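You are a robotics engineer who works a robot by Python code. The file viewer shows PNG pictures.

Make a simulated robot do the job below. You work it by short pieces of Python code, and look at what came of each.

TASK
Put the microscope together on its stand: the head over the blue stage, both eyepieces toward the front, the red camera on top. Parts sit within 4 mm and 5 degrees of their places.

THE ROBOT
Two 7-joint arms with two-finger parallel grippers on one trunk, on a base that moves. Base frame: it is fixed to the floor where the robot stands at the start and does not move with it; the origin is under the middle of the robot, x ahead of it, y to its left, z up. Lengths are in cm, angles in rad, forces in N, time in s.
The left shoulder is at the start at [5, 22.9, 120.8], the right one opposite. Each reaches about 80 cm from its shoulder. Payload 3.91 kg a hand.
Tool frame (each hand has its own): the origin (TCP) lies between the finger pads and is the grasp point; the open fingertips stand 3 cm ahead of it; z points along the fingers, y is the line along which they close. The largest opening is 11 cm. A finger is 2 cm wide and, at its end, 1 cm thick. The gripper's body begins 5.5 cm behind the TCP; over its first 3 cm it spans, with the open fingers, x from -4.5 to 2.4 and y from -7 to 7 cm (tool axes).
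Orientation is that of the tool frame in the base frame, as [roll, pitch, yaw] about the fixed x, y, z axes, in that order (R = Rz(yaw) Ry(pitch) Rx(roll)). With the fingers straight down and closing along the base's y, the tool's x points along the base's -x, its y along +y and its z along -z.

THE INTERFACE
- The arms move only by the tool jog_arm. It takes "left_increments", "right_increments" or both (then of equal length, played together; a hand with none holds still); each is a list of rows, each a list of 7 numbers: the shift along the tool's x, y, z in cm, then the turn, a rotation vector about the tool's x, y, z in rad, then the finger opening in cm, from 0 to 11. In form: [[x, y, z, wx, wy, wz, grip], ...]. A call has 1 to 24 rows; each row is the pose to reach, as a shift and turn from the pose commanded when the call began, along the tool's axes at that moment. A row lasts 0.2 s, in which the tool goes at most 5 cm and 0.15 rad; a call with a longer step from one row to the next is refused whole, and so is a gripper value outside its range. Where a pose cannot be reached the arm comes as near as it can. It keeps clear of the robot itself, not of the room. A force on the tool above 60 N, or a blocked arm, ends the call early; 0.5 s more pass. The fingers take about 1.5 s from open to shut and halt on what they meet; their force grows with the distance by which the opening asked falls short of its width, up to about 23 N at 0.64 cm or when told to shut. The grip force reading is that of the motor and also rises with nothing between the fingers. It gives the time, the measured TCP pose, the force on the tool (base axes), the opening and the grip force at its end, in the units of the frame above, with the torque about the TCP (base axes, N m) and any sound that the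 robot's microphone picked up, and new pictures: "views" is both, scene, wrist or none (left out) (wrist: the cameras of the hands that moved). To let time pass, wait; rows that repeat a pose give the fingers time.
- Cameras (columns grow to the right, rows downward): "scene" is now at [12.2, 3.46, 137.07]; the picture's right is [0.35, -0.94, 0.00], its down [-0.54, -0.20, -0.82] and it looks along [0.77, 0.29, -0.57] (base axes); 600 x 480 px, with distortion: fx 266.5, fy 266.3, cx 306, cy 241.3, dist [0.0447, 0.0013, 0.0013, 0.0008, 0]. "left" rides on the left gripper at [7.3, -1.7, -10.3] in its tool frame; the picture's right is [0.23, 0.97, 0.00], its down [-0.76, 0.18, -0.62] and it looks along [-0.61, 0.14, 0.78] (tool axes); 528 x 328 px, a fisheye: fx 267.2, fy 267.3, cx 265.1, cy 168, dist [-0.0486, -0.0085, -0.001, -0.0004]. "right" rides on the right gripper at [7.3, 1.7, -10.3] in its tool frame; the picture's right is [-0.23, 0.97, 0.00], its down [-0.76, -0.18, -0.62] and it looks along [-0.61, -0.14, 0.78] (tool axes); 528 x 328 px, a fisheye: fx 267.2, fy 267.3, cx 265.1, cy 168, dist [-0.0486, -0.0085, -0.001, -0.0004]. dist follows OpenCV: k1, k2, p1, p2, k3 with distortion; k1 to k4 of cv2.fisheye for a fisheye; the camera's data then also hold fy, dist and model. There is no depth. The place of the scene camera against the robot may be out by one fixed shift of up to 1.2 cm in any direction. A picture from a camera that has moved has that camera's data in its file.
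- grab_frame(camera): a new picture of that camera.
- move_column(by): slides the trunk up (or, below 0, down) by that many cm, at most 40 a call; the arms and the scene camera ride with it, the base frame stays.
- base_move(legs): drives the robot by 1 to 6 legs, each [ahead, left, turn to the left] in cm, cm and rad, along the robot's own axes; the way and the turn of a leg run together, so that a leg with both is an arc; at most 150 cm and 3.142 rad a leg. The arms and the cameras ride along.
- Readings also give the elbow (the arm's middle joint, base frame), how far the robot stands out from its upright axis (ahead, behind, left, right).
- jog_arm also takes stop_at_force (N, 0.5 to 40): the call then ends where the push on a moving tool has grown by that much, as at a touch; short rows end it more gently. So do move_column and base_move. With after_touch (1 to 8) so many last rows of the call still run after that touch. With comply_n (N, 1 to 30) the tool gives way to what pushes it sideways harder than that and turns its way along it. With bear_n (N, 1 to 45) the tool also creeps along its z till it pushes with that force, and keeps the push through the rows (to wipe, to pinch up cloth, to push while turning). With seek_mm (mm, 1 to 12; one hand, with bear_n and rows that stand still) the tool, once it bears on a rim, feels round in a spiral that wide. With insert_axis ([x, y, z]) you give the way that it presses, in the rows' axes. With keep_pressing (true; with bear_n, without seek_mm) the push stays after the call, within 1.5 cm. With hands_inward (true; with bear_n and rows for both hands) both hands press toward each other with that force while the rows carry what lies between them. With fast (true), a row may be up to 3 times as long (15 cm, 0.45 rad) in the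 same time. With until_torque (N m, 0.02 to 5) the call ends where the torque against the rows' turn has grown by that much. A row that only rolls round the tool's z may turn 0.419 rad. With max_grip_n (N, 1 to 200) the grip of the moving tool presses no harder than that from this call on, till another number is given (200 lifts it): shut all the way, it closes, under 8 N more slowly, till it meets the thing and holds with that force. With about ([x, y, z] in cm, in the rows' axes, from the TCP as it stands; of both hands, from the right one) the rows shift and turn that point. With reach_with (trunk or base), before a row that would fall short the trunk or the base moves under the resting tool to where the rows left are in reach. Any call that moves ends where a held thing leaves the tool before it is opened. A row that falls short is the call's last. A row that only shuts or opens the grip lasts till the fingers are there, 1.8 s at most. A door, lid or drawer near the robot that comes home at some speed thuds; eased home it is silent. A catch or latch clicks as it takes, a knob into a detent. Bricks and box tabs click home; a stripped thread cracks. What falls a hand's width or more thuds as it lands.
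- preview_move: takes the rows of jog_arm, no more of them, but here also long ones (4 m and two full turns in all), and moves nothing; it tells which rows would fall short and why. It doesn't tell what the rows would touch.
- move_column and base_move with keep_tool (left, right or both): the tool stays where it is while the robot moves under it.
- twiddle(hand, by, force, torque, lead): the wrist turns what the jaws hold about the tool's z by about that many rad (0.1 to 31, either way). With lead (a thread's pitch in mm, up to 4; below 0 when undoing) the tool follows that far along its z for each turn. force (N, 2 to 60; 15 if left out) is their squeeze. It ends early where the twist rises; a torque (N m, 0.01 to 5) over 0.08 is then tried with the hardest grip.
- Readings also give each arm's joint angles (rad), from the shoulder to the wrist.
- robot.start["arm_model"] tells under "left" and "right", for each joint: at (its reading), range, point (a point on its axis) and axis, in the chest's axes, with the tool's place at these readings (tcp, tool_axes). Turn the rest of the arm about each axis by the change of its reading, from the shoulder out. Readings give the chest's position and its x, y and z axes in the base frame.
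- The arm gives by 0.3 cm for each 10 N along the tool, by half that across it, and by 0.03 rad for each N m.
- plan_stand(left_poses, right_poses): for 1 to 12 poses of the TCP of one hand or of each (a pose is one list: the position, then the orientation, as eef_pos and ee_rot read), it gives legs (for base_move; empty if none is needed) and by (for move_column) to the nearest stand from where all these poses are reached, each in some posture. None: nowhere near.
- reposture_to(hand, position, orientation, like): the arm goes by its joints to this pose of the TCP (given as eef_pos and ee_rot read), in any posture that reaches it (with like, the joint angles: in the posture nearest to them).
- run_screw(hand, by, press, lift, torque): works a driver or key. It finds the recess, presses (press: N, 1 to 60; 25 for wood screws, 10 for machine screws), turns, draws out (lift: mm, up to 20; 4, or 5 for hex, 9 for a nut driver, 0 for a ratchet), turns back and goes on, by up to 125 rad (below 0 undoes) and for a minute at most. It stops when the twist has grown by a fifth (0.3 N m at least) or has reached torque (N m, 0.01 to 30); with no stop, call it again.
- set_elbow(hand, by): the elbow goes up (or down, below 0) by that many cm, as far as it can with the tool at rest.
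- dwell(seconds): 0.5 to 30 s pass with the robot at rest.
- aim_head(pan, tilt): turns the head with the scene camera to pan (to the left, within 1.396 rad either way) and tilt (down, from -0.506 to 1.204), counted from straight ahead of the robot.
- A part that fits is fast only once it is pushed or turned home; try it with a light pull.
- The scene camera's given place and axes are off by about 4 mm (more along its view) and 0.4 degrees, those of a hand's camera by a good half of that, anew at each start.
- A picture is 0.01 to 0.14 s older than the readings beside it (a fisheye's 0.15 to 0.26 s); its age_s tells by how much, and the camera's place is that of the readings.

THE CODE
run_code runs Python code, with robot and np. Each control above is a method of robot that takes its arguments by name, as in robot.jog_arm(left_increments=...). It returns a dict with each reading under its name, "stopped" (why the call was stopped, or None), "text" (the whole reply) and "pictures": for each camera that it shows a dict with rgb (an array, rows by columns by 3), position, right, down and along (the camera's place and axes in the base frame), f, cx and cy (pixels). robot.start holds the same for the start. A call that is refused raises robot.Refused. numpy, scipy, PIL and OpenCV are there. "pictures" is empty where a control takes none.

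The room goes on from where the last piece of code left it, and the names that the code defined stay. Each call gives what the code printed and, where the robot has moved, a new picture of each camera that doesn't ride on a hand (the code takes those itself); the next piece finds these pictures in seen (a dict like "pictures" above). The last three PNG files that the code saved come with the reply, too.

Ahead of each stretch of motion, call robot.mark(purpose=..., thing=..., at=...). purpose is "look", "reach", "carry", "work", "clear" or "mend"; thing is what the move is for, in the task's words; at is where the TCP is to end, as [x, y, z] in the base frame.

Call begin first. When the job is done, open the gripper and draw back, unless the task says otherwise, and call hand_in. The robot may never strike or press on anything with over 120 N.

Request:
begin()

```text
The code runs in /workdir/runs/start0.
time: 0.0
left_eef_pos: [25.64, 52.46, 116.65]
left_ee_rot: [-3.141, -0.001, -3.142]
left_contact_force: [-0.6, 0.1, 0.4]
left_ft_torque: [-0.02, 0.0, 0.02]
left_finger_gap: 11.0
left_grasp_force: 0.1
left_joint angles: [0.721, 2.14, -0.62, 1.89, 2.025, -1.606, -0.033]
left_elbow: [-4.13, 49.58, 133.63]
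right_eef_pos: [41.05, -6.68, 118.16]
right_ee_rot: [-3.141, -0.001, 3.14]
right_contact_force: [0.2, -0.1, -0.1]
right_ft_torque: [0.03, 0.03, 0.0]
right_finger_gap: 10.98
right_grasp_force: 0.1
right_joint angles: [1.696, 0.401, -1.197, 1.721, -1.381, 1.967, -1.763]
right_elbow: [34.17, -33.34, 125.25]
trunk travel left (down, up): [-42.8, 7.5]
robot x, y, heading: [-0.18, -0.11, -0.002]
stands out: [45.6, 29.5, 59.4, 39.8]
chest position: [-0.04, 0.12, 120.86]
chest axes: [[1.0, 0.0, 0.0], [0.0, 1.0, 0.0], [0.0, 0.0, 1.0]]
head pan, tilt: [0.358, 0.611]
at 0 s; pictures: scene
```

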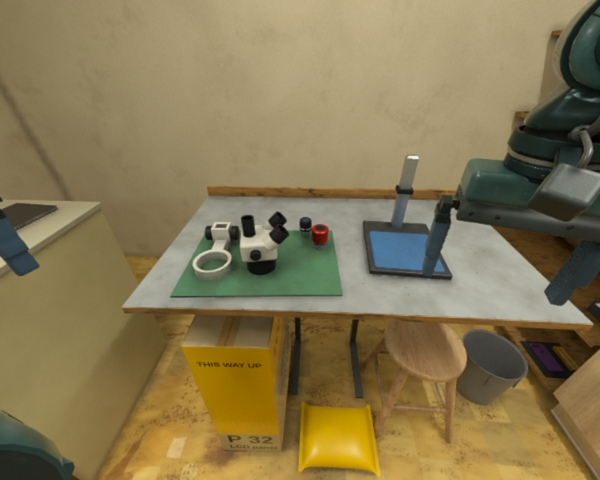

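```python
import cv2, json
from PIL import Image
s=robot.start
print({k:v for k,v in s.items() if k not in('pictures','text')})
p=s['pictures']['scene']
print({k:v for k,v in p.items() if k!='rgb'})
def crop(p,box,sc,name):
    im=Image.fromarray(p['rgb'] if isinstance(p,dict) else p).crop(box)
    im=im.resize((int(im.width*sc),int(im.height*sc)),Image.BICUBIC); im.save(name)
crop(p,(170,190,350,310),6,'a.png')
crop(p,(340,140,480,300),6,'b.png')
```

```text
{'stopped': None, 'time': 0.0, 'left_eef_pos': [25.64, 52.46, 116.65], 'left_ee_rot': [-3.141, -0.001, -3.142], 'left_contact_force': [-0.6, 0.1, 0.4], 'left_ft_torque': [-0.02, 0.0, 0.02], 'left_finger_gap': 11.0, 'left_grasp_force': 0.1, 'left_joint angles': [0.721, 2.14, -0.62, 1.89, 2.025, -1.606, -0.033], 'left_elbow': [-4.13, 49.58, 133.63], 'right_eef_pos': [41.05, -6.68, 118.16], 'right_ee_rot': [-3.141, -0.001, 3.14], 'right_contact_force': [0.2, -0.1, -0.1], 'right_ft_torque': [0.03, 0.03, 0.0], 'right_finger_gap': 10.98, 'right_grasp_force': 0.1, 'right_joint angles': [1.696, 0.401, -1.197, 1.721, -1.381, 1.967, -1.763], 'right_elbow': [34.17, -33.34, 125.25], 'trunk travel left (down, up)': [-42.8, 7.5], 'robot x, y, heading': [-0.18, -0.11, -0.002], 'stands out': [45.6, 29.5, 59.4, 39.8], 'chest position': [-0.04, 0.12, 120.86], 'chest axes': [[1.0, 0.0, 0.0], [0.0, 1.0, 0.0], [0.0, 0.0, 1.0]], 'head pan, tilt': [0.358, 0.611], 'arm_model': {'left': {'at': [0.72117, 2.14065, -0.61924, 1.89037, 2.02441, -1.60553, -0.03281], 'range': [[-1.15192, 2.96706], [-0.40143, 2.56563], [-2.56563, 2.56563], [0.03491, 2.51327], [-2.86234, 2.86234], [-2.00713, 2.00713], [-3.00197, 3.00197]], 'point': [[5.0, 16.46, 0.0], [5.0, 22.9, 0.0], [1.69, 30.73, 3.77], [-4.17, 49.63, 12.9], [5.33, 51.74, 14.11], [25.7, 52.41, 14.82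], [25.7, 52.41, 9.32]], 'axis': [[0.0, -1.0, 0.0], [0.751, 0.0, 0.6603], [0.3562, -0.842, -0.4051], [0.0168, 0.4393, -0.8982], [-0.9989, -0.0327, -0.0347], [0.0327, -0.9995, -0.0003], [0.0, -0.0003, 1.0]], 'slides': [False, False, False, False, False, False, False], 'tcp': [25.7, 52.41, -4.18], 'tool_axes': [[-1.0, 0.0, 0.0], [0.0, 1.0, 0.0003], [0.0, 0.0003, -1.0]]}, 'right': {'at': [1.69646, 0.40177, -1.1973, 1.7202, -1.38021, 1.96699, -1.76261], 'range': [[-1.15192, 2.96706], [-0.40143, 2.56563], [-2.56563, 2.56563], [0.03491, 2.51327], [-2.86234, 2.86234], [-2.00713, 2.00713], [-3.00197, 3.00197]], 'point': [[5.0, -16.46, 0.0], [5.0, -22.9, 0.0], [13.49, -26.54, 1.07], [33.94, -33.31, 4.39], [37.53, -25.13, 8.45], [41.12, -6.66, 16.32], [41.12, -6.66, 10.82]], 'axis': [[0.0, -1.0, 0.0], [0.1254, 0.0, -0.9921], [0.9131, -0.391, 0.1154], [-0.2583, -0.3359, 0.9058], [0.1759, 0.9056, 0.386], [-0.9816, 0.1907, -0.0001], [0.0001, 0.0001, -1.0]], 'slides': [False, False, False, False, False, False, False], 'tcp': [41.12, -6.66, -2.68], 'tool_axes': [[-1.0, 0.0, -0.0001], [0.0, 1.0, 0.0001], [0.0001, 0.0001, -1.0]]}}}
{'position': array([ 12.2 ,   3.46, 137.07]), 'right': array([ 0.35  , -0.9368,  0.    ]), 'down': array([-0.5372, -0.2007, -0.8192]), 'along': array([ 0.7674,  0.2867, -0.5735]), 'f': 266.5, 'cx': 306.0, 'cy': 241.3, 'fy': 266.3, 'dist': array([0.0447, 0.0013, 0.0013, 0.0008, 0.    ]), 'model': 'radial', 'age_s': 0.042}
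at 0 s; pictures: a.png, b.png
```

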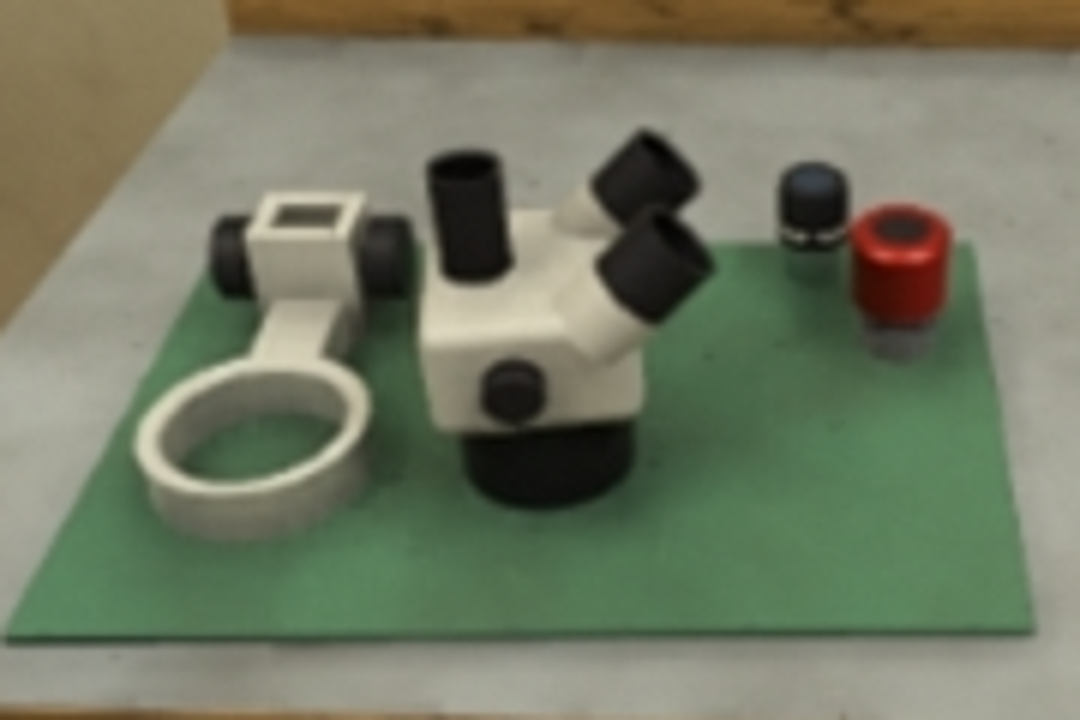

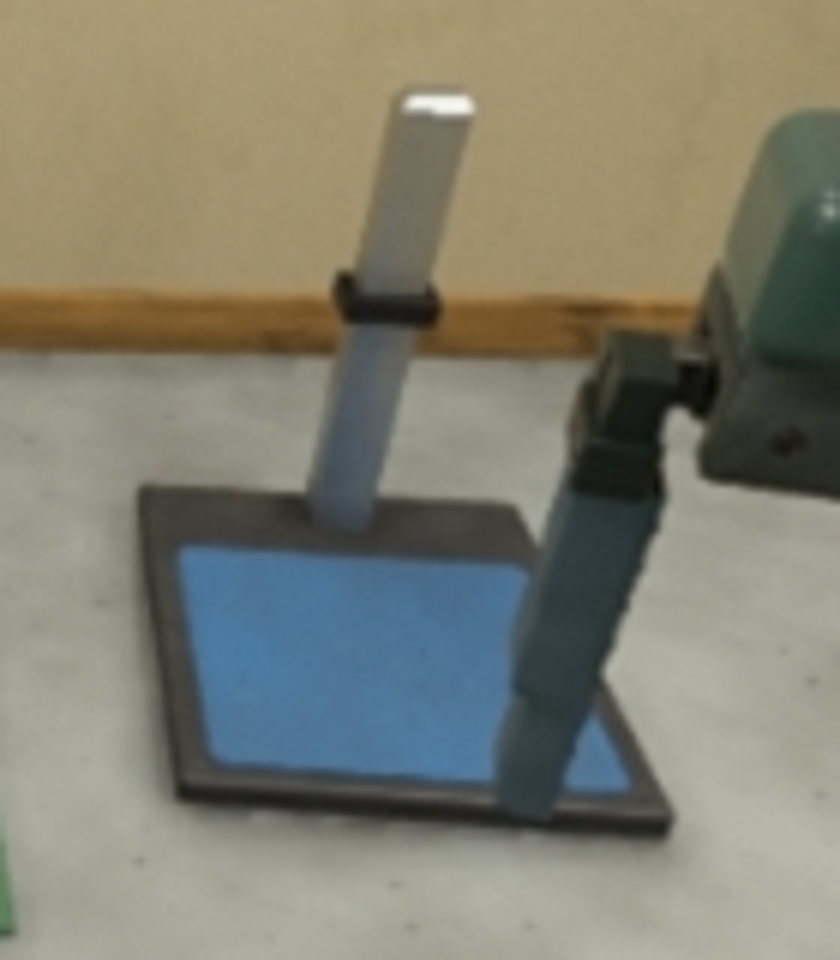

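```python
L=robot.grab_frame(camera='left'); R_=robot.grab_frame(camera='right')
print(L.keys())
pl=L['pictures']['left']; pr=R_['pictures']['right']
for q in (pl,pr): print({k:v for k,v in q.items() if k!='rgb'})
crop(pl,(0,0,528,328),2,'a.png');crop(pr,(0,0,528,328),2,'b.png')
ims=[robot.grab_frame(camera='scene')['pictures']['scene']['rgb'].astype(float) for i in range(8)]
av=np.mean(ims,0).astype(np.uint8)
crop(av,(180,195,340,295),7,'c.png')
```

```text
dict_keys(['stopped', 'text', 'taken', 'pictures'])
{'position': array([ 18.5 ,  50.66, 127.02]), 'right': array([-2.293e-01,  9.733e-01,  4.000e-04]), 'down': array([0.7615, 0.1791, 0.6229]), 'along': array([ 0.6062,  0.1431, -0.7823]), 'f': 267.2, 'cx': 265.1, 'cy': 168.0, 'fy': 267.3, 'dist': array([-0.0486, -0.0085, -0.001 , -0.0004]), 'model': 'fisheye', 'age_s': 0.22}
{'position': array([ 33.68,  -5.  , 128.5 ]), 'right': array([ 2.266e-01,  9.739e-01, -3.000e-04]), 'down': array([ 0.7617, -0.1771,  0.6233]), 'along': array([ 0.6071, -0.1416, -0.7819]), 'f': 267.2, 'cx': 265.1, 'cy': 168.0, 'fy': 267.3, 'dist': array([-0.0486, -0.0085, -0.001 , -0.0004]), 'model': 'fisheye', 'age_s': 0.191}
at 0 s; pictures: a.png, b.png, c.png
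```

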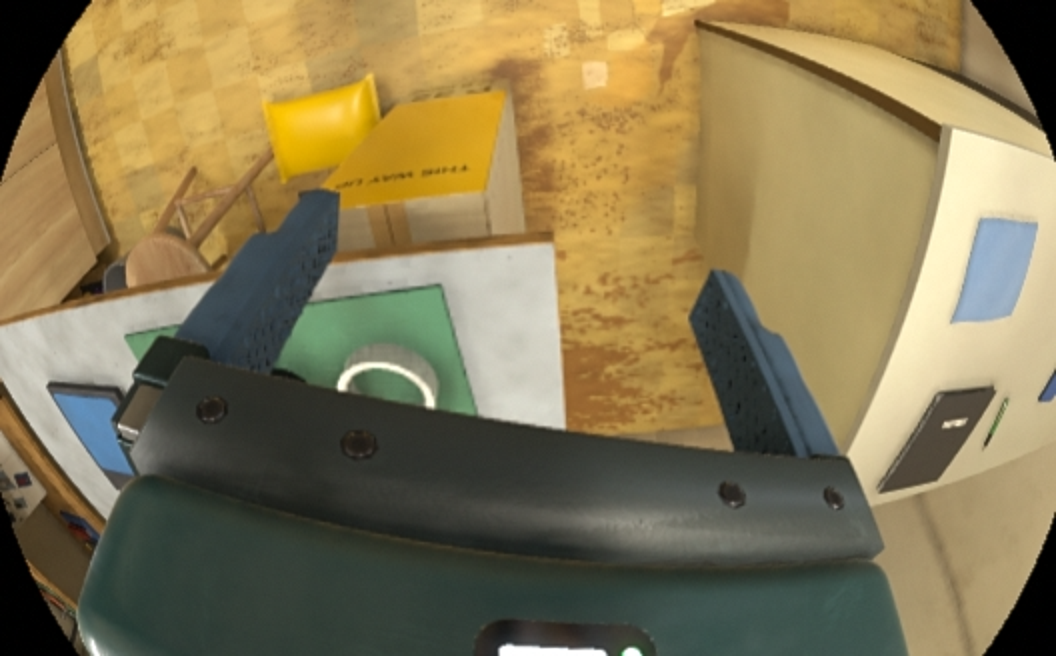

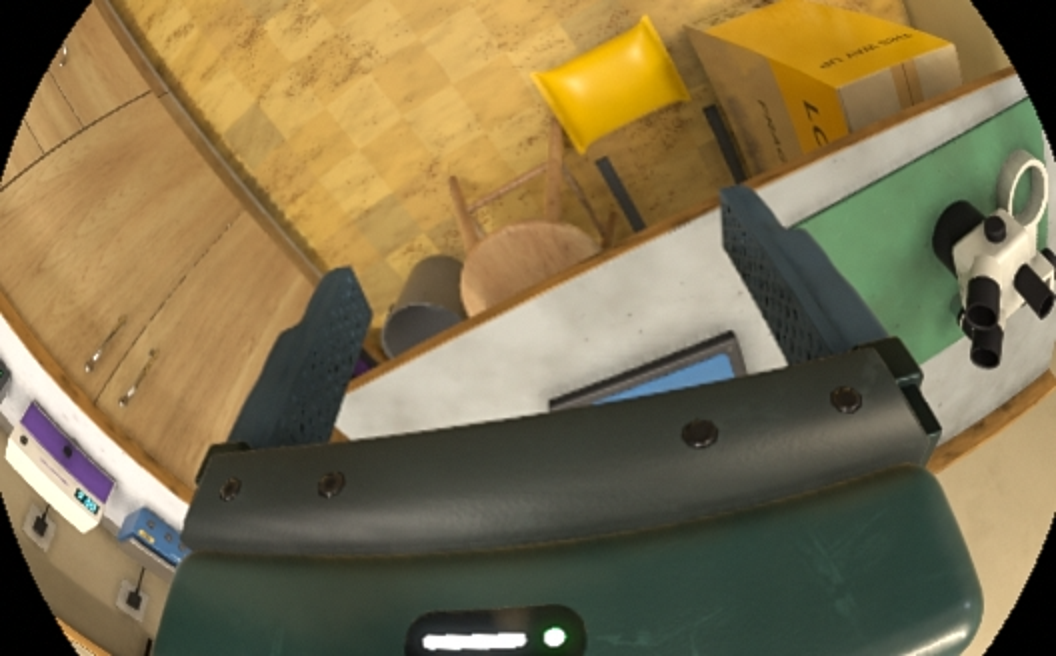

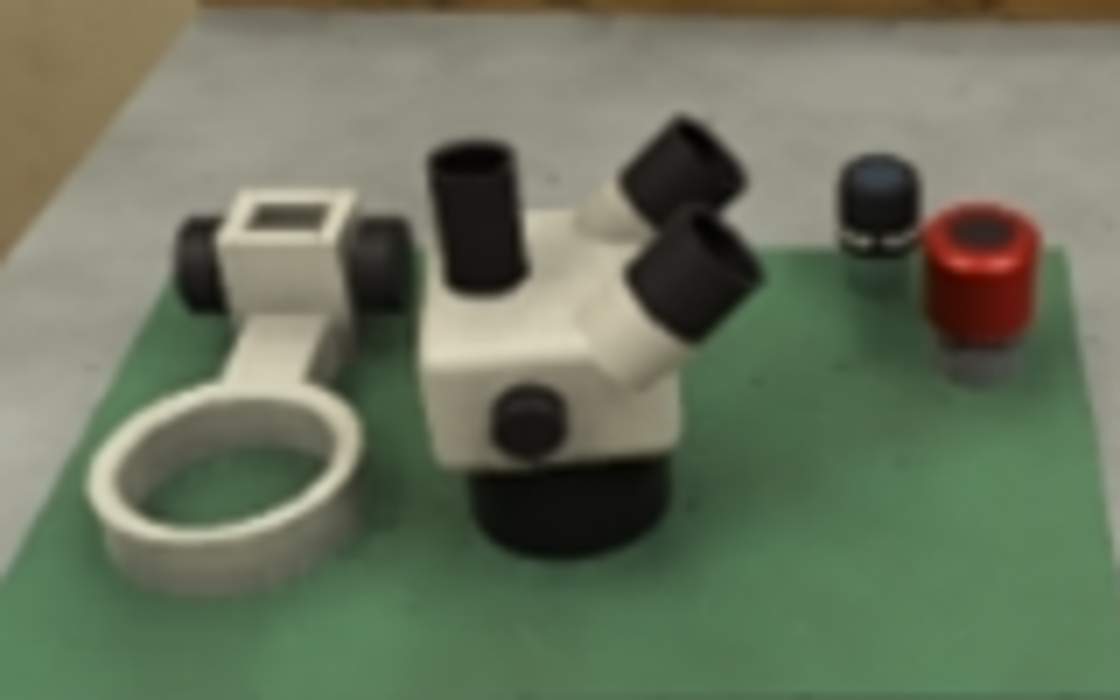

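```python
from scipy.spatial.transform import Rotation as Rot
from scipy.optimize import least_squares
np.set_printoptions(precision=3,suppress=True)
def Kof(p): return np.array([[p['f'],0,p['cx']],[0,p.get('fy',p['f']),p['cy']],[0,0,1.]])
def Rof(p):
    M=np.array([p['right'],p['down'],p['along']]).T
    u,_,v=np.linalg.svd(M); return u@v
def ray(p,uv):
    a=np.array(uv,float).reshape(-1,1,2)
    if p['model']=='fisheye': n=cv2.fisheye.undistortPoints(a,Kof(p),np.array(p['dist'],float))
    else: n=cv2.undistortPoints(a,Kof(p),np.array(p['dist'],float))
    n=n.reshape(-1,2); d=np.c_[n,np.ones(len(n))]@Rof(p).T
    d/=np.linalg.norm(d,axis=1)[:,None]
    return d[0] if np.ndim(uv)==1 else d
def proj(p,X):
    X=np.array(X,float); c=(X.reshape(-1,3)-p['position'])@Rof(p)
    if p['model']=='fisheye':
        r=np.hypot(c[:,0],c[:,1]); th=np.arctan2(r,c[:,2]); k=p['dist']
        td=th*(1+k[0]*th**2+k[1]*th**4+k[2]*th**6+k[3]*th**8)
        o=np.c_[p['f']*td*c[:,0]/np.maximum(r,1e-9)+p['cx'],p['fy']*td*c[:,1]/np.maximum(r,1e-9)+p['cy']]
    else: o=cv2.projectPoints(c,np.zeros(3),np.zeros(3),Kof(p),np.array(p['dist'],float))[0].reshape(-1,2)
    return o[0] if X.ndim==1 else o
def onz(p,uv,z):
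    d=ray(p,uv); return p['position']+d*((z-p['position'][2])/d[...,2])[...,None]
def tri(*obs):
    A=np.zeros((3,3));b=np.zeros(3)
    for p,uv in obs:
        d=ray(p,uv);M=np.eye(3)-np.outer(d,d);A+=M;b+=M@p['position']
    X=np.linalg.solve(A,b)
    return X,[np.round(proj(p,X)-uv,1) for p,uv in obs]
def grab(cam,n=6):
    ps=[robot.grab_frame(camera=cam)['pictures'][cam] for i in range(n)]
    q=dict(ps[-1]); q['rgb']=np.mean([x['rgb'].astype(float) for x in ps],0).round().astype(np.uint8); return q
from PIL import ImageDraw
def zoom(p,box,sc,name,lines=(),pts=(),gamma=1.0,grid=10):
    a=p['rgb']
    if gamma!=1: a=(255*(a/255.)**gamma).astype(np.uint8)
    im=Image.fromarray(a).crop(box); im=im.resize((int(im.width*sc),int(im.height*sc)),Image.BICUBIC)
    d=ImageDraw.Draw(im)
    T=lambda uv:((uv[0]+.5-box[0])*sc,(uv[1]+.5-box[1])*sc)
    if grid:
        for u in range(-(-box[0]//grid)*grid,box[2],grid):
            x=T((u,0))[0]; d.line([(x,0),(x,7)],fill=(255,255,0)); d.text((x+2,6),str(u),fill=(255,255,0))
        for v in range(-(-box[1]//grid)*grid,box[3],grid):
            y=T((0,v))[1]; d.line([(0,y),(7,y)],fill=(255,255,0)); d.text((8,y-4),str(v),fill=(255,255,0))
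    for Ln in lines:
        uv=proj(p,np.array(Ln)); d.line([T(x) for x in uv],fill=(255,0,255),width=1)
    for X in pts:
        x,y=T(proj(p,X) if len(X)==3 else X); d.ellipse([x-2,y-2,x+2,y+2],outline=(0,255,255))
    im.save(name)
S0=grab('scene',10); L0=grab('left'); R0=grab('right')
zoom(R0,(430,40,528,220),6,'a.png',gamma=.7)
zoom(L0,(10,100,300,240),4,'b.png')
zoom(R0,(260,70,440,220),6,'c.png')
```

```text
at 0 s; pictures: a.png, b.png, c.png
```

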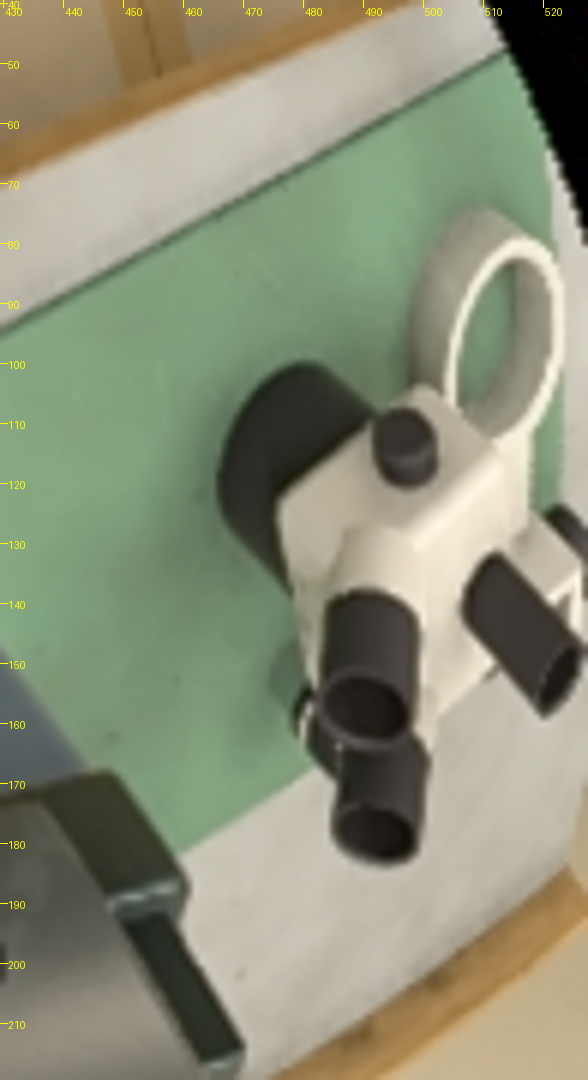

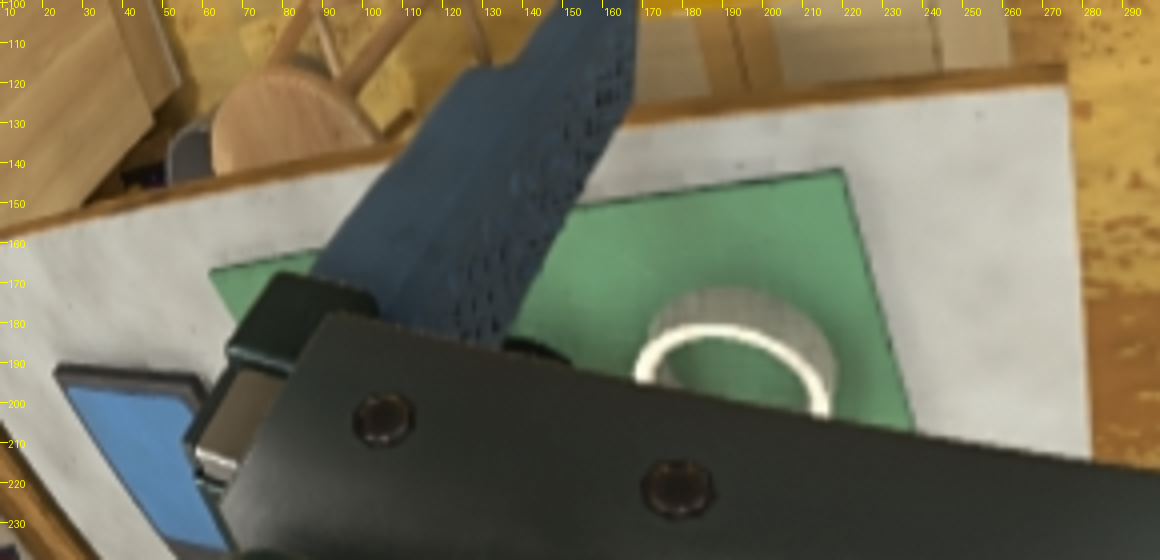

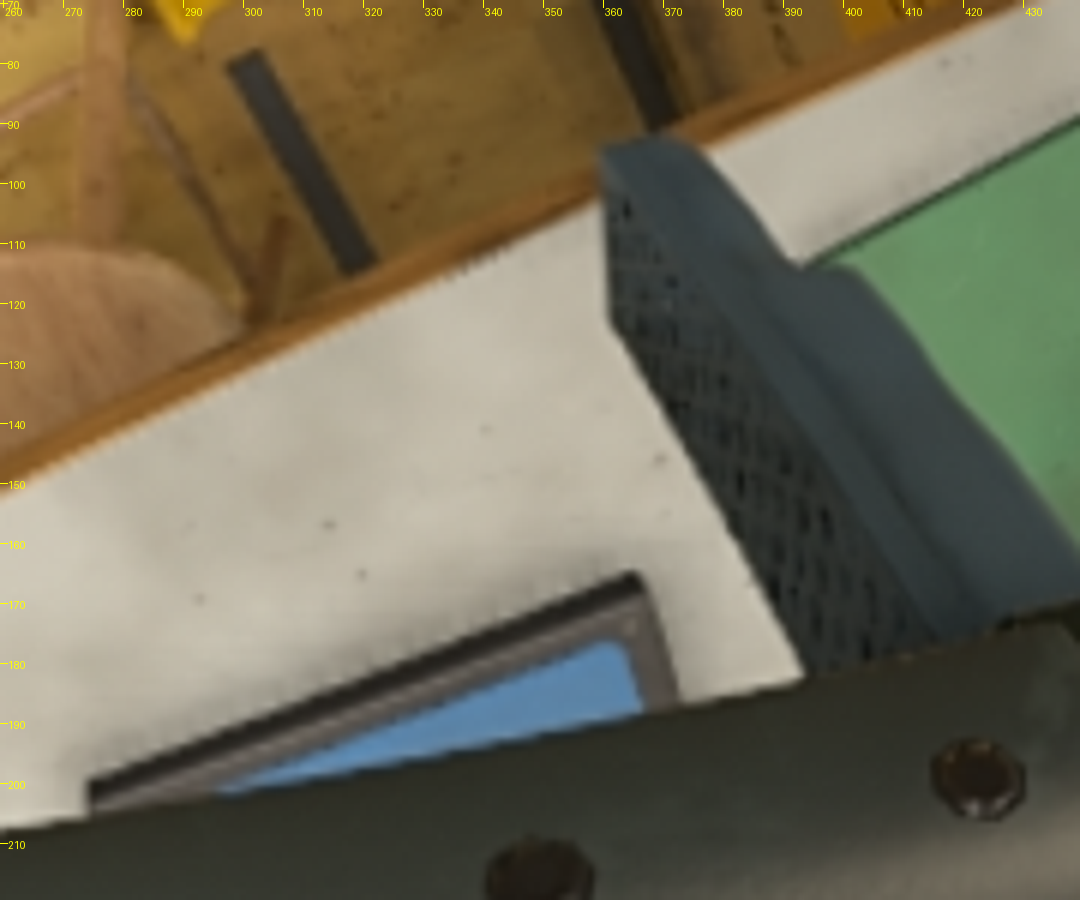

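```python
zoom(S0,(165,200,285,305),9,'a.png',gamma=.8)
zoom(S0,(260,200,360,305),9,'b.png',gamma=.8)
zoom(S0,(355,145,465,290),7,'c.png',gamma=.8)
print('mat FL',tri((S0,(170.5,295.8)),(L0,(220,141.7))))
print('mat FR',tri((S0,(342,294.8)),(L0,(61.7,166.8))))
print('table FL',tri((S0,(122.5,307.5)),(L0,(276,121))))
print('base FL bottom',tri((S0,(369,273)),(R0,(365.5,164.5)),(L0,(59,193))))
print('base FR bottom',tri((S0,(451,279)),(R0,(274,199.3)),(L0,(24,190.5))))
print('photo tube top',tri((S0,(247,217.2)),(R0,(522.5,152.5))))
print('near tube',tri((S0,(283.7,229.2)),(R0,(490.3,157.3))))
print('far tube',tri((S0,(281.5,216)),(R0,(492,178.6))))
```

```text
mat FL (array([42.975, 48.862, 90.381]), [array([ 0.4, -0.8]), array([ 0.2, -1.1])])
mat FR (array([57.676, 11.2  , 89.819]), [array([ 0.1, -0.5]), array([ 0.1, -0.5])])
table FL (array([37.279, 56.95 , 89.74 ]), [array([ 1.2, -1.8]), array([ 0.6, -2.6])])
base FL bottom (array([67.171,  6.79 , 90.224]), [array([-1.4, -0.5]), array([-1.1,  1.2]), array([-0.3, -0.9])])
base FR bottom (array([ 72.033, -12.481,  90.307]), [array([-2.6, -0.5]), array([-1.9,  1.7]), array([-0.2, -0.9])])
photo tube top (array([ 58.235,  35.371, 105.798]), [array([0. , 0.5]), array([0.3, 0.6])])
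near tube (array([ 58.613,  26.228, 104.302]), [array([0.1, 0.5]), array([0.3, 0.6])])
far tube (array([ 64.202,  29.375, 104.152]), [array([0. , 0.5]), array([0.3, 0.6])])
at 0 s; pictures: a.png, b.png, c.png
```

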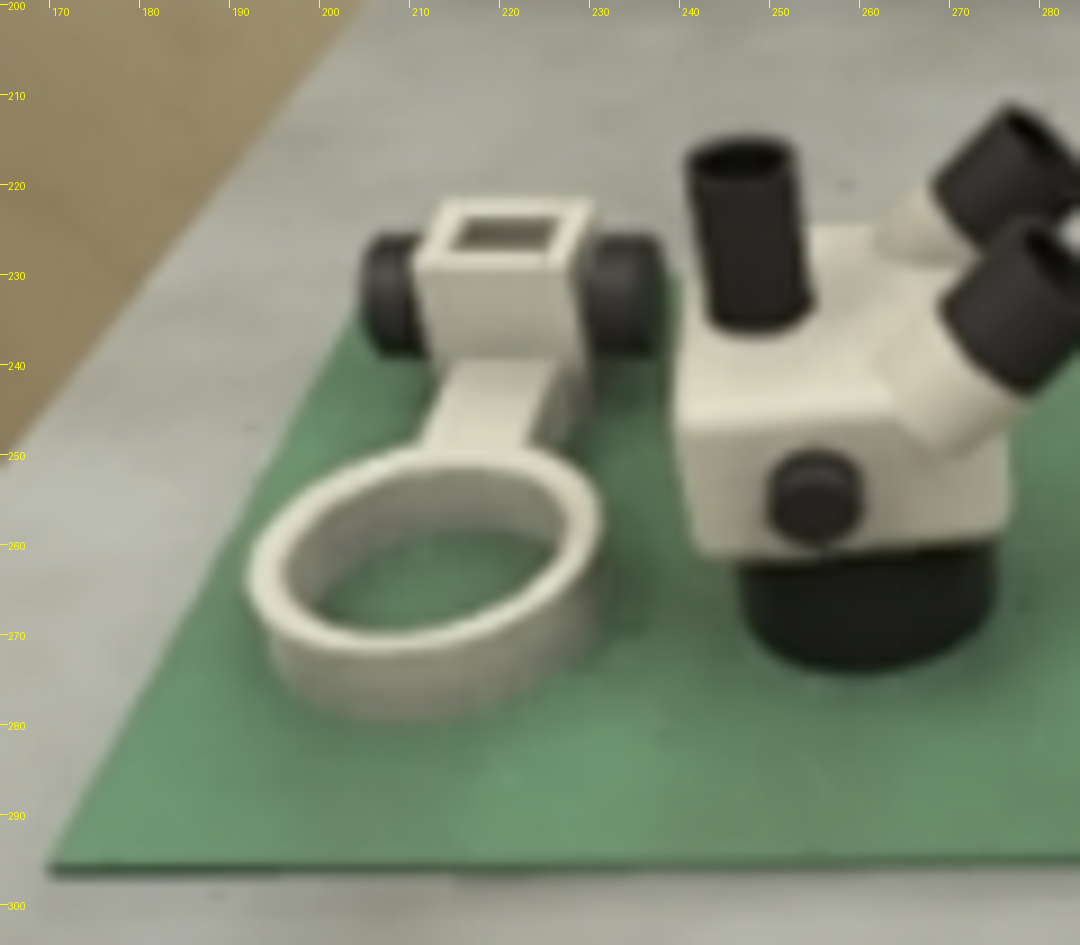

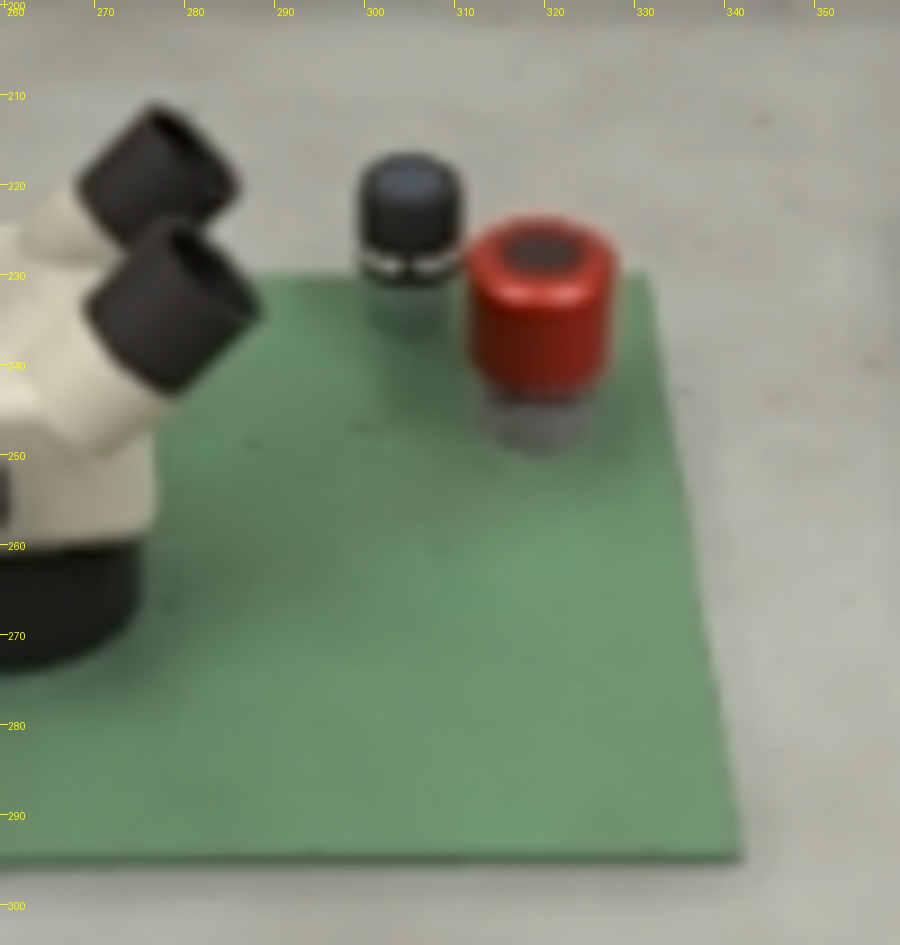

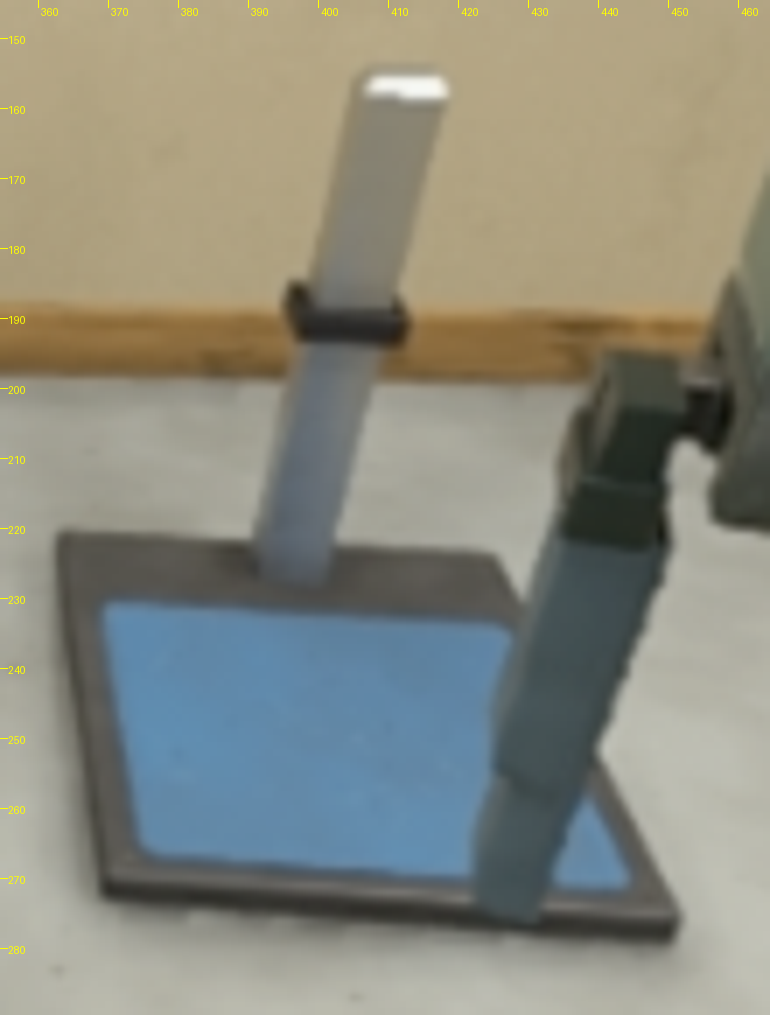

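```python
zt=90.0; zm=90.3
for n,uv,z in [('table FL',(122.5,307.5),zt),('table FR',(593,324),zt),('table BL',(208,197),zt),('table B',(440,199),zt),
 ('mat FL',(170,295.5),zm),('mat FR',(342,294.3),zm),('mat BR',(331.5,230),zm),
 ('base FLb',(369,273),zt),('base FRb',(451,279),zt),('base FLt',(369.3,269.3),91.7),('base FRt',(452,275),91.7),('base BLt',(362.7,220.5),91.7),('base BRt',(425,223.5),91.7),
 ('post foot FL',(392.3,228),91.7),('post foot FR',(401,228.4),91.7),
 ('cam foot front',(319,250),zm),('ep foot front',(305,237.5),zm),('head foot front',(260,274.3),zm),('ring foot front',(207,279.7),zm),
 ('box TL',(181,347),75),('box bottom L',(222,448),0),('box bottom R',(285,451),0),('cush',(298,470),2),('cush',(381,477),2),('stool leg',(449,442),0),('stool leg',(377,437),0),('leg foot',(293,395),0),('leg foot',(359,398),0),
 ('cab top corner',(100,202),90),('cab bottom',(166,346),0),('cab bottom',(96,478),0)]:
    print(n,onz(S0,uv,z))
def height(p,uv,xy):
    d=ray(p,uv); t=np.dot(np.array(xy)-p['position'][:2],d[:2])/np.dot(d[:2],d[:2]); return p['position']+t*d
f=onz(S0,(396.6,228.2),91.7)
print('post top',height(S0,(412.8,158.5),f[:2]),'collar top',height(S0,(405,188.5),f[:2]))
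for z in (93,93.5,94):
    P=onz(S0,[(192,264),(207,272),(231,257),(222,249.5),(199,255),(225,266)],z)
    r=least_squares(lambda c:np.hypot(*(P[:,:2]-c[:2]).T)-c[2],[50,45,5]);print(z,r.x,r.fun)
for z in (96,97,98): print(z,onz(S0,[(210.5,229),(227.5,229),(230.3,221.7),(213.7,221.7)],z))
```

```text
table FL [36.674 56.443 90.   ]
table FR [ 68.147 -38.66   90.   ]
table BL [90.497 74.664 90.   ]
table B [120.754 -12.067  90.   ]
mat FL [42.836 49.014 90.3  ]
mat FR [57.193 11.139 90.3  ]
mat BR [83.706 21.313 90.3  ]
base FLb [67.383  6.434 90.   ]
base FRb [ 72.47  -13.187  90.   ]
base FLt [66.843  6.492 91.7  ]
base FRt [ 71.957 -12.907  91.7  ]
base BLt [90.864 12.681 91.7  ]
base BRt [95.928 -6.518 91.7  ]
post foot FL [89.444  3.033 91.7  ]
post foot FR [90.15   0.453 91.7  ]
cam foot front [71.958 21.73  90.3  ]
ep foot front [76.616 27.86  90.3  ]
head foot front [56.61 32.8  90.3 ]
ring foot front [50.217 44.345 90.3  ]
box TL [39.755 48.008 75.   ]
box bottom L [41.759 52.163  0.   ]
box bottom R [49.851 26.923  0.   ]
cush [45.727 19.388  2.   ]
cush [ 55.248 -11.126   2.   ]
stool leg [ 77.83  -36.707   0.   ]
stool leg [68.345 -8.233  0.   ]
leg foot [71.009 32.232  0.   ]
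leg foot [81.044  1.918  0.   ]
cab top corner [ 72.322 109.243  90.   ]
cab bottom [ 70.756 110.234   0.   ]
cab bottom [18.372 92.292  0.   ]
post top [ 89.794   1.824 113.799] collar top [ 89.797   1.997 105.157]
93 [54.651 45.493  4.726] [ 0.146 -0.028  0.06   0.038 -0.146 -0.07 ]
93.5 [54.17  45.016  4.672] [ 0.144 -0.027  0.059  0.037 -0.144 -0.069]
94 [53.688 44.54   4.619] [ 0.143 -0.027  0.058  0.037 -0.143 -0.068]
96 [[63.364 51.762 96.   ]
 [65.057 47.24  96.   ]
 [68.829 48.808 96.   ]
 [67.096 53.415 96.   ]]
97 [[62.118 50.586 97.   ]
 [63.77  46.174 97.   ]
 [67.45  47.704 97.   ]
 [65.76  52.199 97.   ]]
98 [[60.872 49.41  98.   ]
 [62.483 45.108 98.   ]
 [66.072 46.599 98.   ]
 [64.423 50.982 98.   ]]
at 0 s; pictures: none, as the robot has not moved
```

```python
for z in (0,25):
    print(z,'L',onz(L0,[(u,1) for u in (60,100,150,200,260)],z)[:,:2].round(0).tolist())
    print(z,'R',onz(R0,[(u,1) for u in (60,150,260,350,450)],z)[:,:2].round(0).tolist())
AM=s['arm_model']
def fk(q,h='right'):
    m=AM[h]; R=np.eye(3); t=np.zeros(3); pts=[]
    for i in range(7):
        a=np.array(m['axis'][i]);a=a/np.linalg.norm(a); pt=np.array(m['point'][i])
        pts.append(R@pt+t)
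        Ri=Rot.from_rotvec(a*(q[i]-m['at'][i])).as_matrix()
        t=R@(pt-Ri@pt)+t; R=R@Ri
    return R@np.array(m['tcp'])+t, R@np.array(m['tool_axes']).T, np.array(pts)
def Rz(a): return Rot.from_euler('z',a).as_matrix()
def Ry(a): return Rot.from_euler('y',a).as_matrix()
def ori(yaw,tilt):
    # fingers lean forward by tilt toward heading yaw; hand camera on the upper/far side
    return Rz(yaw)@Ry(-tilt)@np.diag([1,-1,-1.])
def ik(P,Rm,chest,hd,q0,h='right'):
    Pl=Rz(-hd)@(np.array(P)-chest); Rl=Rz(-hd)@Rm
    rg=np.array(AM[h]['range']); q0=np.clip(q0,rg[:,0]+.06,rg[:,1]-.06)
    def f(q):
        p,R,_=fk(q,h); return np.r_[p-Pl,30*Rot.from_matrix(R@Rl.T).as_rotvec(),.05*(q-q0)]
    r=least_squares(f,q0,bounds=(rg[:,0]+.05,rg[:,1]-.05)); return r.x,np.linalg.norm(r.fun[:6])
TH=0.33
def uv2(u,v,z=0): return Rz(TH)@np.array([u,v,z])
d=np.radians
print('ep2',onz(R0,(478,152),zm), Rz(-TH)@onz(R0,(478,152),zm))
poses=[('hold pick',[61,47.8,93],d(22),d(40)),('hold over',[86.7,1,119],d(14.6),d(40)),('hold set',[86.7,1,108],d(14.6),d(40)),
('head pick',[59.5,33.5,101],d(-64),d(20)),('head over',[79.7,-.9,121],d(-165.4),d(20)),
('head pick b',[59.5,33.5,101],d(116),d(25)),('head over b',[79.7,-.9,121],d(14.6),d(25)),
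('ep1',[77.8,28.3,96],d(20),d(25)),('ep2',[72,40,96],d(30),d(25)),('ep in',[68,-1,123],d(14.6),d(70)),('cam',[73.3,22.1,96],d(20),d(40)),('cam in',[82,0,128],d(0),d(40))]
for (u,v,z) in [(14,15,120.86),(16,12,125)]:
    ch=uv2(u,v,z); q=np.array([1.2,.4,-.8,1.2,-1,1.2,1.]); print(ch)
    for n,P,y,t in poses:
        q1,e=ik(P,ori(y,t),ch,TH,q); 
        w=np.array(P)-19*ori(y,t)[:,2]; sh=ch+Rz(TH)@[5,-22.9,0]
        print(n,round(e,2),round(np.linalg.norm(w-sh),1),q1.round(2))
```

```text
0 L [[24.0, -70.0], [28.0, -36.0], [29.0, -4.0], [28.0, 22.0], [23.0, 49.0]]
0 R [[-15.0, -117.0], [19.0, -59.0], [37.0, -8.0], [44.0, 34.0], [42.0, 98.0]]
25 L [[23.0, -46.0], [26.0, -19.0], [27.0, 7.0], [26.0, 28.0], [22.0, 50.0]]
25 R [[-6.0, -95.0], [22.0, -49.0], [37.0, -8.0], [42.0, 26.0], [40.0, 78.0]]
ep2 [69.984 37.911 90.3  ] [78.492 13.188 90.3  ]
[  8.384  18.727 120.86 ]
hold pick 0.0 54.9 [ 1.34 -0.13 -1.69  1.04 -2.42  1.15  1.37]
hold over 0.0 55.8 [ 1.65  0.79 -1.23  0.97 -1.91  1.25  0.23]
hold set 0.0 54.4 [ 1.41  0.85 -1.21  1.08 -1.97  1.06  0.3 ]
head pick 0.0 54.4 [ 1.53  0.02 -1.58  1.08 -1.81  1.83  2.49]
head over 6.35 67.9 [ 1.97  0.37 -2.52  0.26 -0.79  1.96  2.95]
head pick b 0.0 50.7 [ 1.32  0.37 -1.25  1.32 -1.54  1.42 -0.81]
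head over b 0.0 54.3 [ 1.72  0.85 -1.21  1.09 -1.83  1.62  0.26]
ep1 0.0 57.0 [ 1.41  0.26 -1.52  0.87 -1.96  1.12  0.66]
ep2 0.0 58.6 [ 1.43 -0.01 -1.58  0.71 -1.9   1.1   0.61]
ep in 0.0 31.7 [ 1.12  1.49 -0.79  2.18 -2.3   1.    0.93]
cam 0.0 46.7 [ 1.17  0.63 -1.32  1.53 -2.45  1.13  0.97]
cam in 0.0 53.8 [ 1.83  0.81 -1.24  1.12 -2.04  1.53  0.55]
[ 11.248  16.537 125.   ]
hold pick 0.0 56.4 [ 1.27 -0.24 -1.76  0.93 -2.46  1.11  1.43]
hold over 0.0 52.2 [ 1.51  0.87 -1.18  1.23 -2.    1.24  0.4 ]
hold set 0.0 51.6 [ 1.29  0.9  -1.19  1.27 -2.08  1.03  0.47]
head pick 0.0 54.6 [ 1.46 -0.05 -1.61  1.07 -1.84  1.78  2.56]
head over 3.69 64.2 [ 1.89  0.33 -2.52  0.23 -0.76  1.96  2.95]
head pick b 0.0 50.0 [ 1.27  0.33 -1.32  1.36 -1.59  1.32 -0.75]
head over b 0.0 50.3 [ 1.58  0.93 -1.14  1.34 -1.86  1.6   0.42]
ep1 0.0 56.4 [ 1.35  0.23 -1.55  0.93 -2.03  1.09  0.78]
ep2 0.0 58.6 [ 1.37 -0.07 -1.62  0.71 -1.96  1.05  0.7 ]
ep in 0.0 27.8 [ 1.05  1.52 -0.86  2.33 -2.49  1.01  1.13]
cam 0.0 46.3 [ 1.09  0.58 -1.35  1.55 -2.57  1.13  1.08]
cam in 0.0 49.7 [ 1.69  0.88 -1.18  1.37 -2.09  1.55  0.71]
at 0 s; pictures: none, as the robot has not moved
```

```python
D=uv2(16,17)
leg=Rz(-TH/2)@D/0.9955
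robot.mark(purpose='reach',thing='holder of the microscope head',at=[61,47.8,93.5])
r=robot.base_move(legs=[[float(leg[0]),float(leg[1]),TH]])
print(r['text'])
S1a=grab('scene',10)
r=robot.aim_head(pan=-0.2,tilt=0.611)
print(r['text'])
S1=grab('scene',10); R1=grab('right'); L1=grab('left')
zoom(S1,(150,120,500,380),3,'a.png',grid=20); zoom(R1,(0,0,528,328),2,'b.png',grid=20); zoom(L1,(0,0,528,328),2,'c.png',grid=20)
```

```text
time: 2.7
left_eef_pos: [16.7, 79.21, 116.73]
left_ee_rot: [-3.141, -0.001, -2.809]
left_contact_force: [-0.5, -0.7, 0.3]
left_ft_torque: [0.05, 0.03, 0.0]
left_finger_gap: 11.0
left_grasp_force: 0.1
left_joint angles: [0.721, 2.14, -0.62, 1.89, 2.025, -1.606, -0.033]
left_elbow: [-10.76, 66.79, 133.95]
right_eef_pos: [50.5, 28.37, 118.15]
right_ee_rot: [-3.141, 0.001, -2.81]
right_contact_force: [-0.7, -0.4, -0.2]
right_ft_torque: [-0.03, 0.0, 0.04]
right_finger_gap: 10.98
right_grasp_force: 0.1
right_joint angles: [1.696, 0.401, -1.197, 1.721, -1.381, 1.967, -1.763]
right_elbow: [52.17, 0.74, 125.21]
trunk travel left (down, up): [-42.8, 7.5]
robot x, y, heading: [9.62, 21.49, 0.331]
stands out: [45.6, 29.5, 59.4, 39.8]
chest position: [9.38, 21.42, 120.74]
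chest axes: [[0.9454, 0.3259, -0.0001], [-0.3259, 0.9454, -0.0004], [-0.0001, 0.0004, 1.0]]
head pan, tilt: [0.358, 0.611]
time: 4.1
left_eef_pos: [16.71, 79.2, 116.75]
left_ee_rot: [-3.141, -0.001, -2.809]
left_contact_force: [0.1, 0.1, 0.4]
left_ft_torque: [-0.05, 0.04, 0.01]
left_finger_gap: 11.0
left_grasp_force: 0.1
left_joint angles: [0.721, 2.142, -0.62, 1.89, 2.025, -1.606, -0.033]
left_elbow: [-10.76, 66.79, 133.95]
right_eef_pos: [50.51, 28.36, 118.15]
right_ee_rot: [-3.141, 0.001, -2.81]
right_contact_force: [-0.5, 0.0, -0.3]
right_ft_torque: [-0.02, 0.02, 0.01]
right_finger_gap: 10.98
right_grasp_force: 0.1
right_joint angles: [1.696, 0.401, -1.197, 1.721, -1.381, 1.967, -1.763]
right_elbow: [52.47, 0.75, 125.21]
trunk travel left (down, up): [-42.8, 7.5]
robot x, y, heading: [9.63, 21.51, 0.331]
stands out: [45.6, 29.5, 59.4, 39.8]
chest position: [9.39, 21.41, 120.74]
chest axes: [[0.9454, 0.326, 0.0], [-0.326, 0.9454, 0.0], [0.0, 0.0, 1.0]]
head pan, tilt: [-0.201, 0.611]
at 4 s; pictures: scene, a.png, b.png, c.png
```

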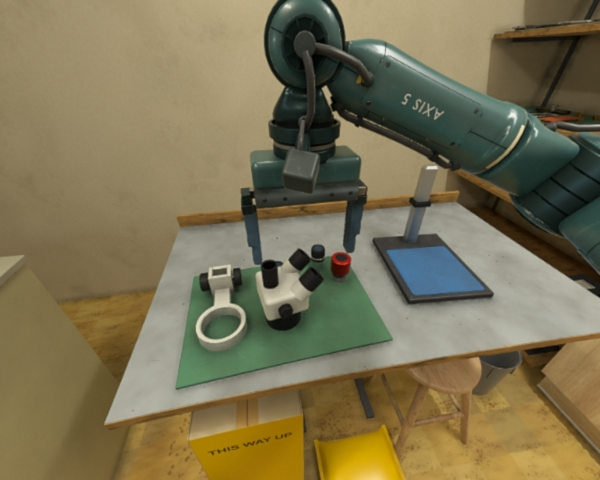

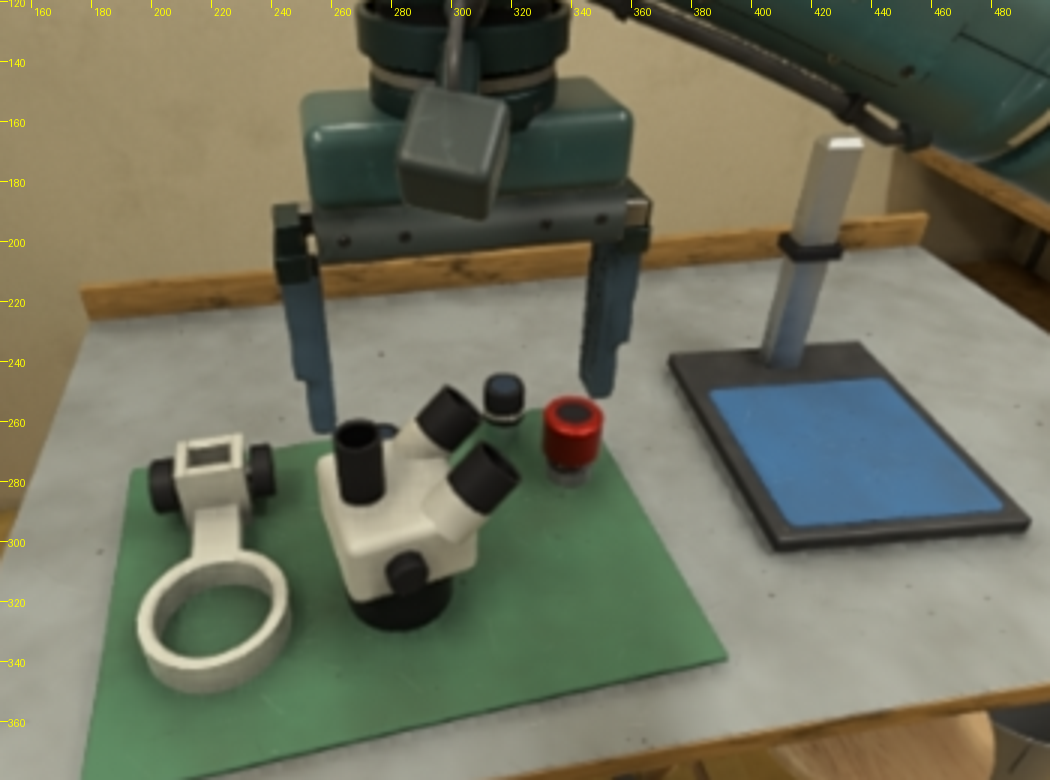

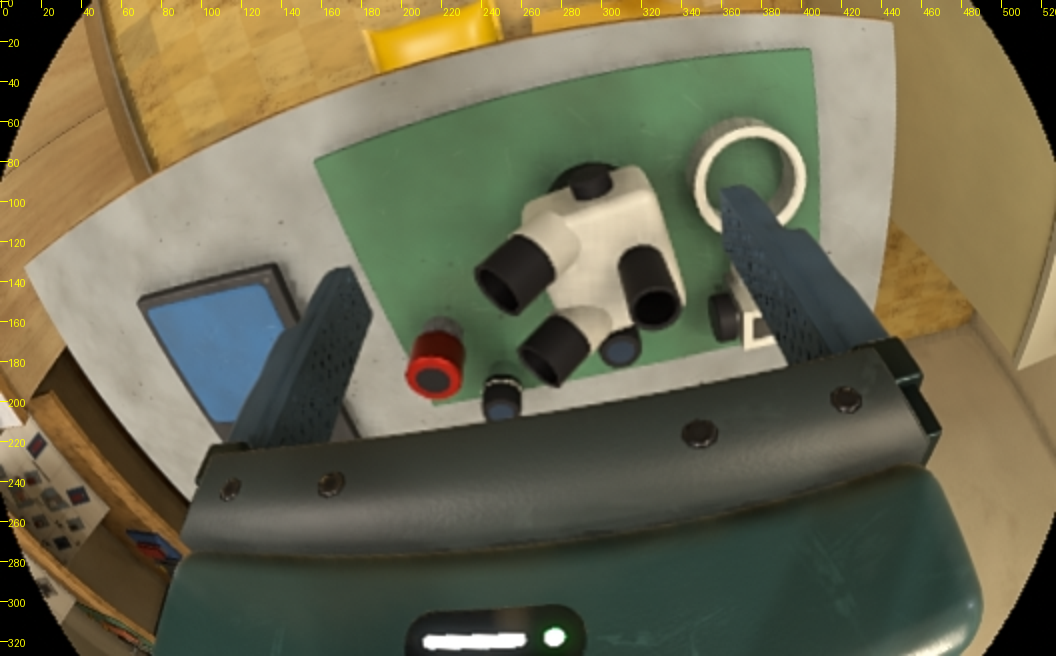

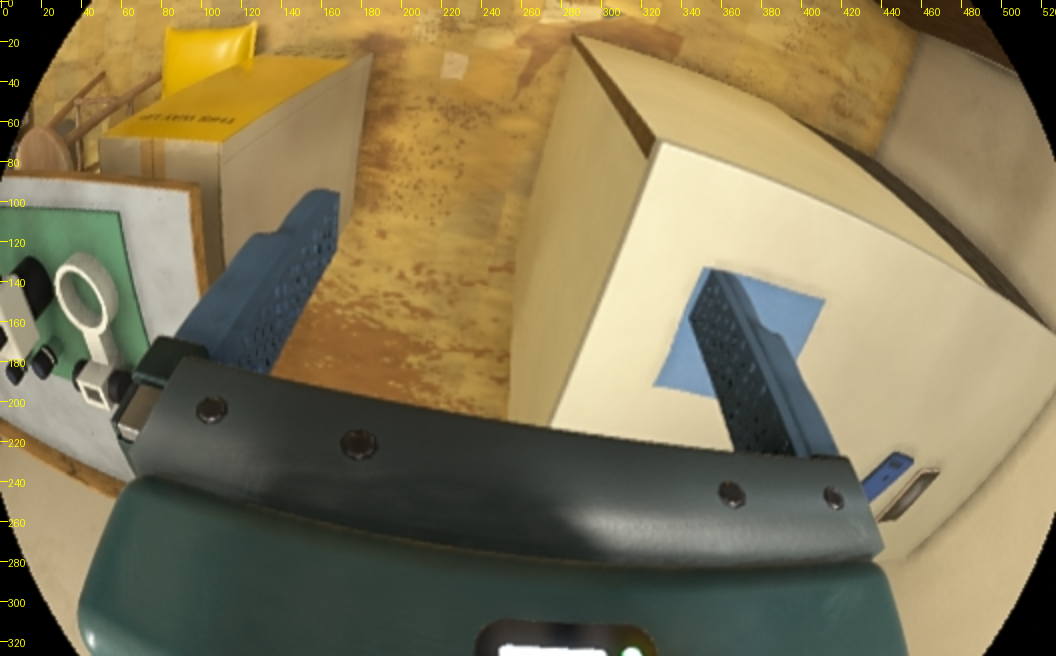

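```python
zoom(S1,(185,240,335,360),7,'a.png',gamma=.75); zoom(R1,(195,50,410,215),5.5,'b.png',gamma=.7); zoom(S1,(365,155,500,310),6.5,'c.png',gamma=.8)
for q in (S1a,S1,R1,L1): print(q['position'],q['along'])
```

```text
[ 19.83  28.55 137.06] [ 0.632  0.521 -0.574]
[ 22.01  23.55 137.07] [ 0.812  0.108 -0.574]
[ 42.88  27.62 128.45] [ 0.619  0.063 -0.783]
[ 10.4   75.12 126.86] [ 0.527  0.331 -0.783]
at 4 s; pictures: a.png, b.png, c.png
```

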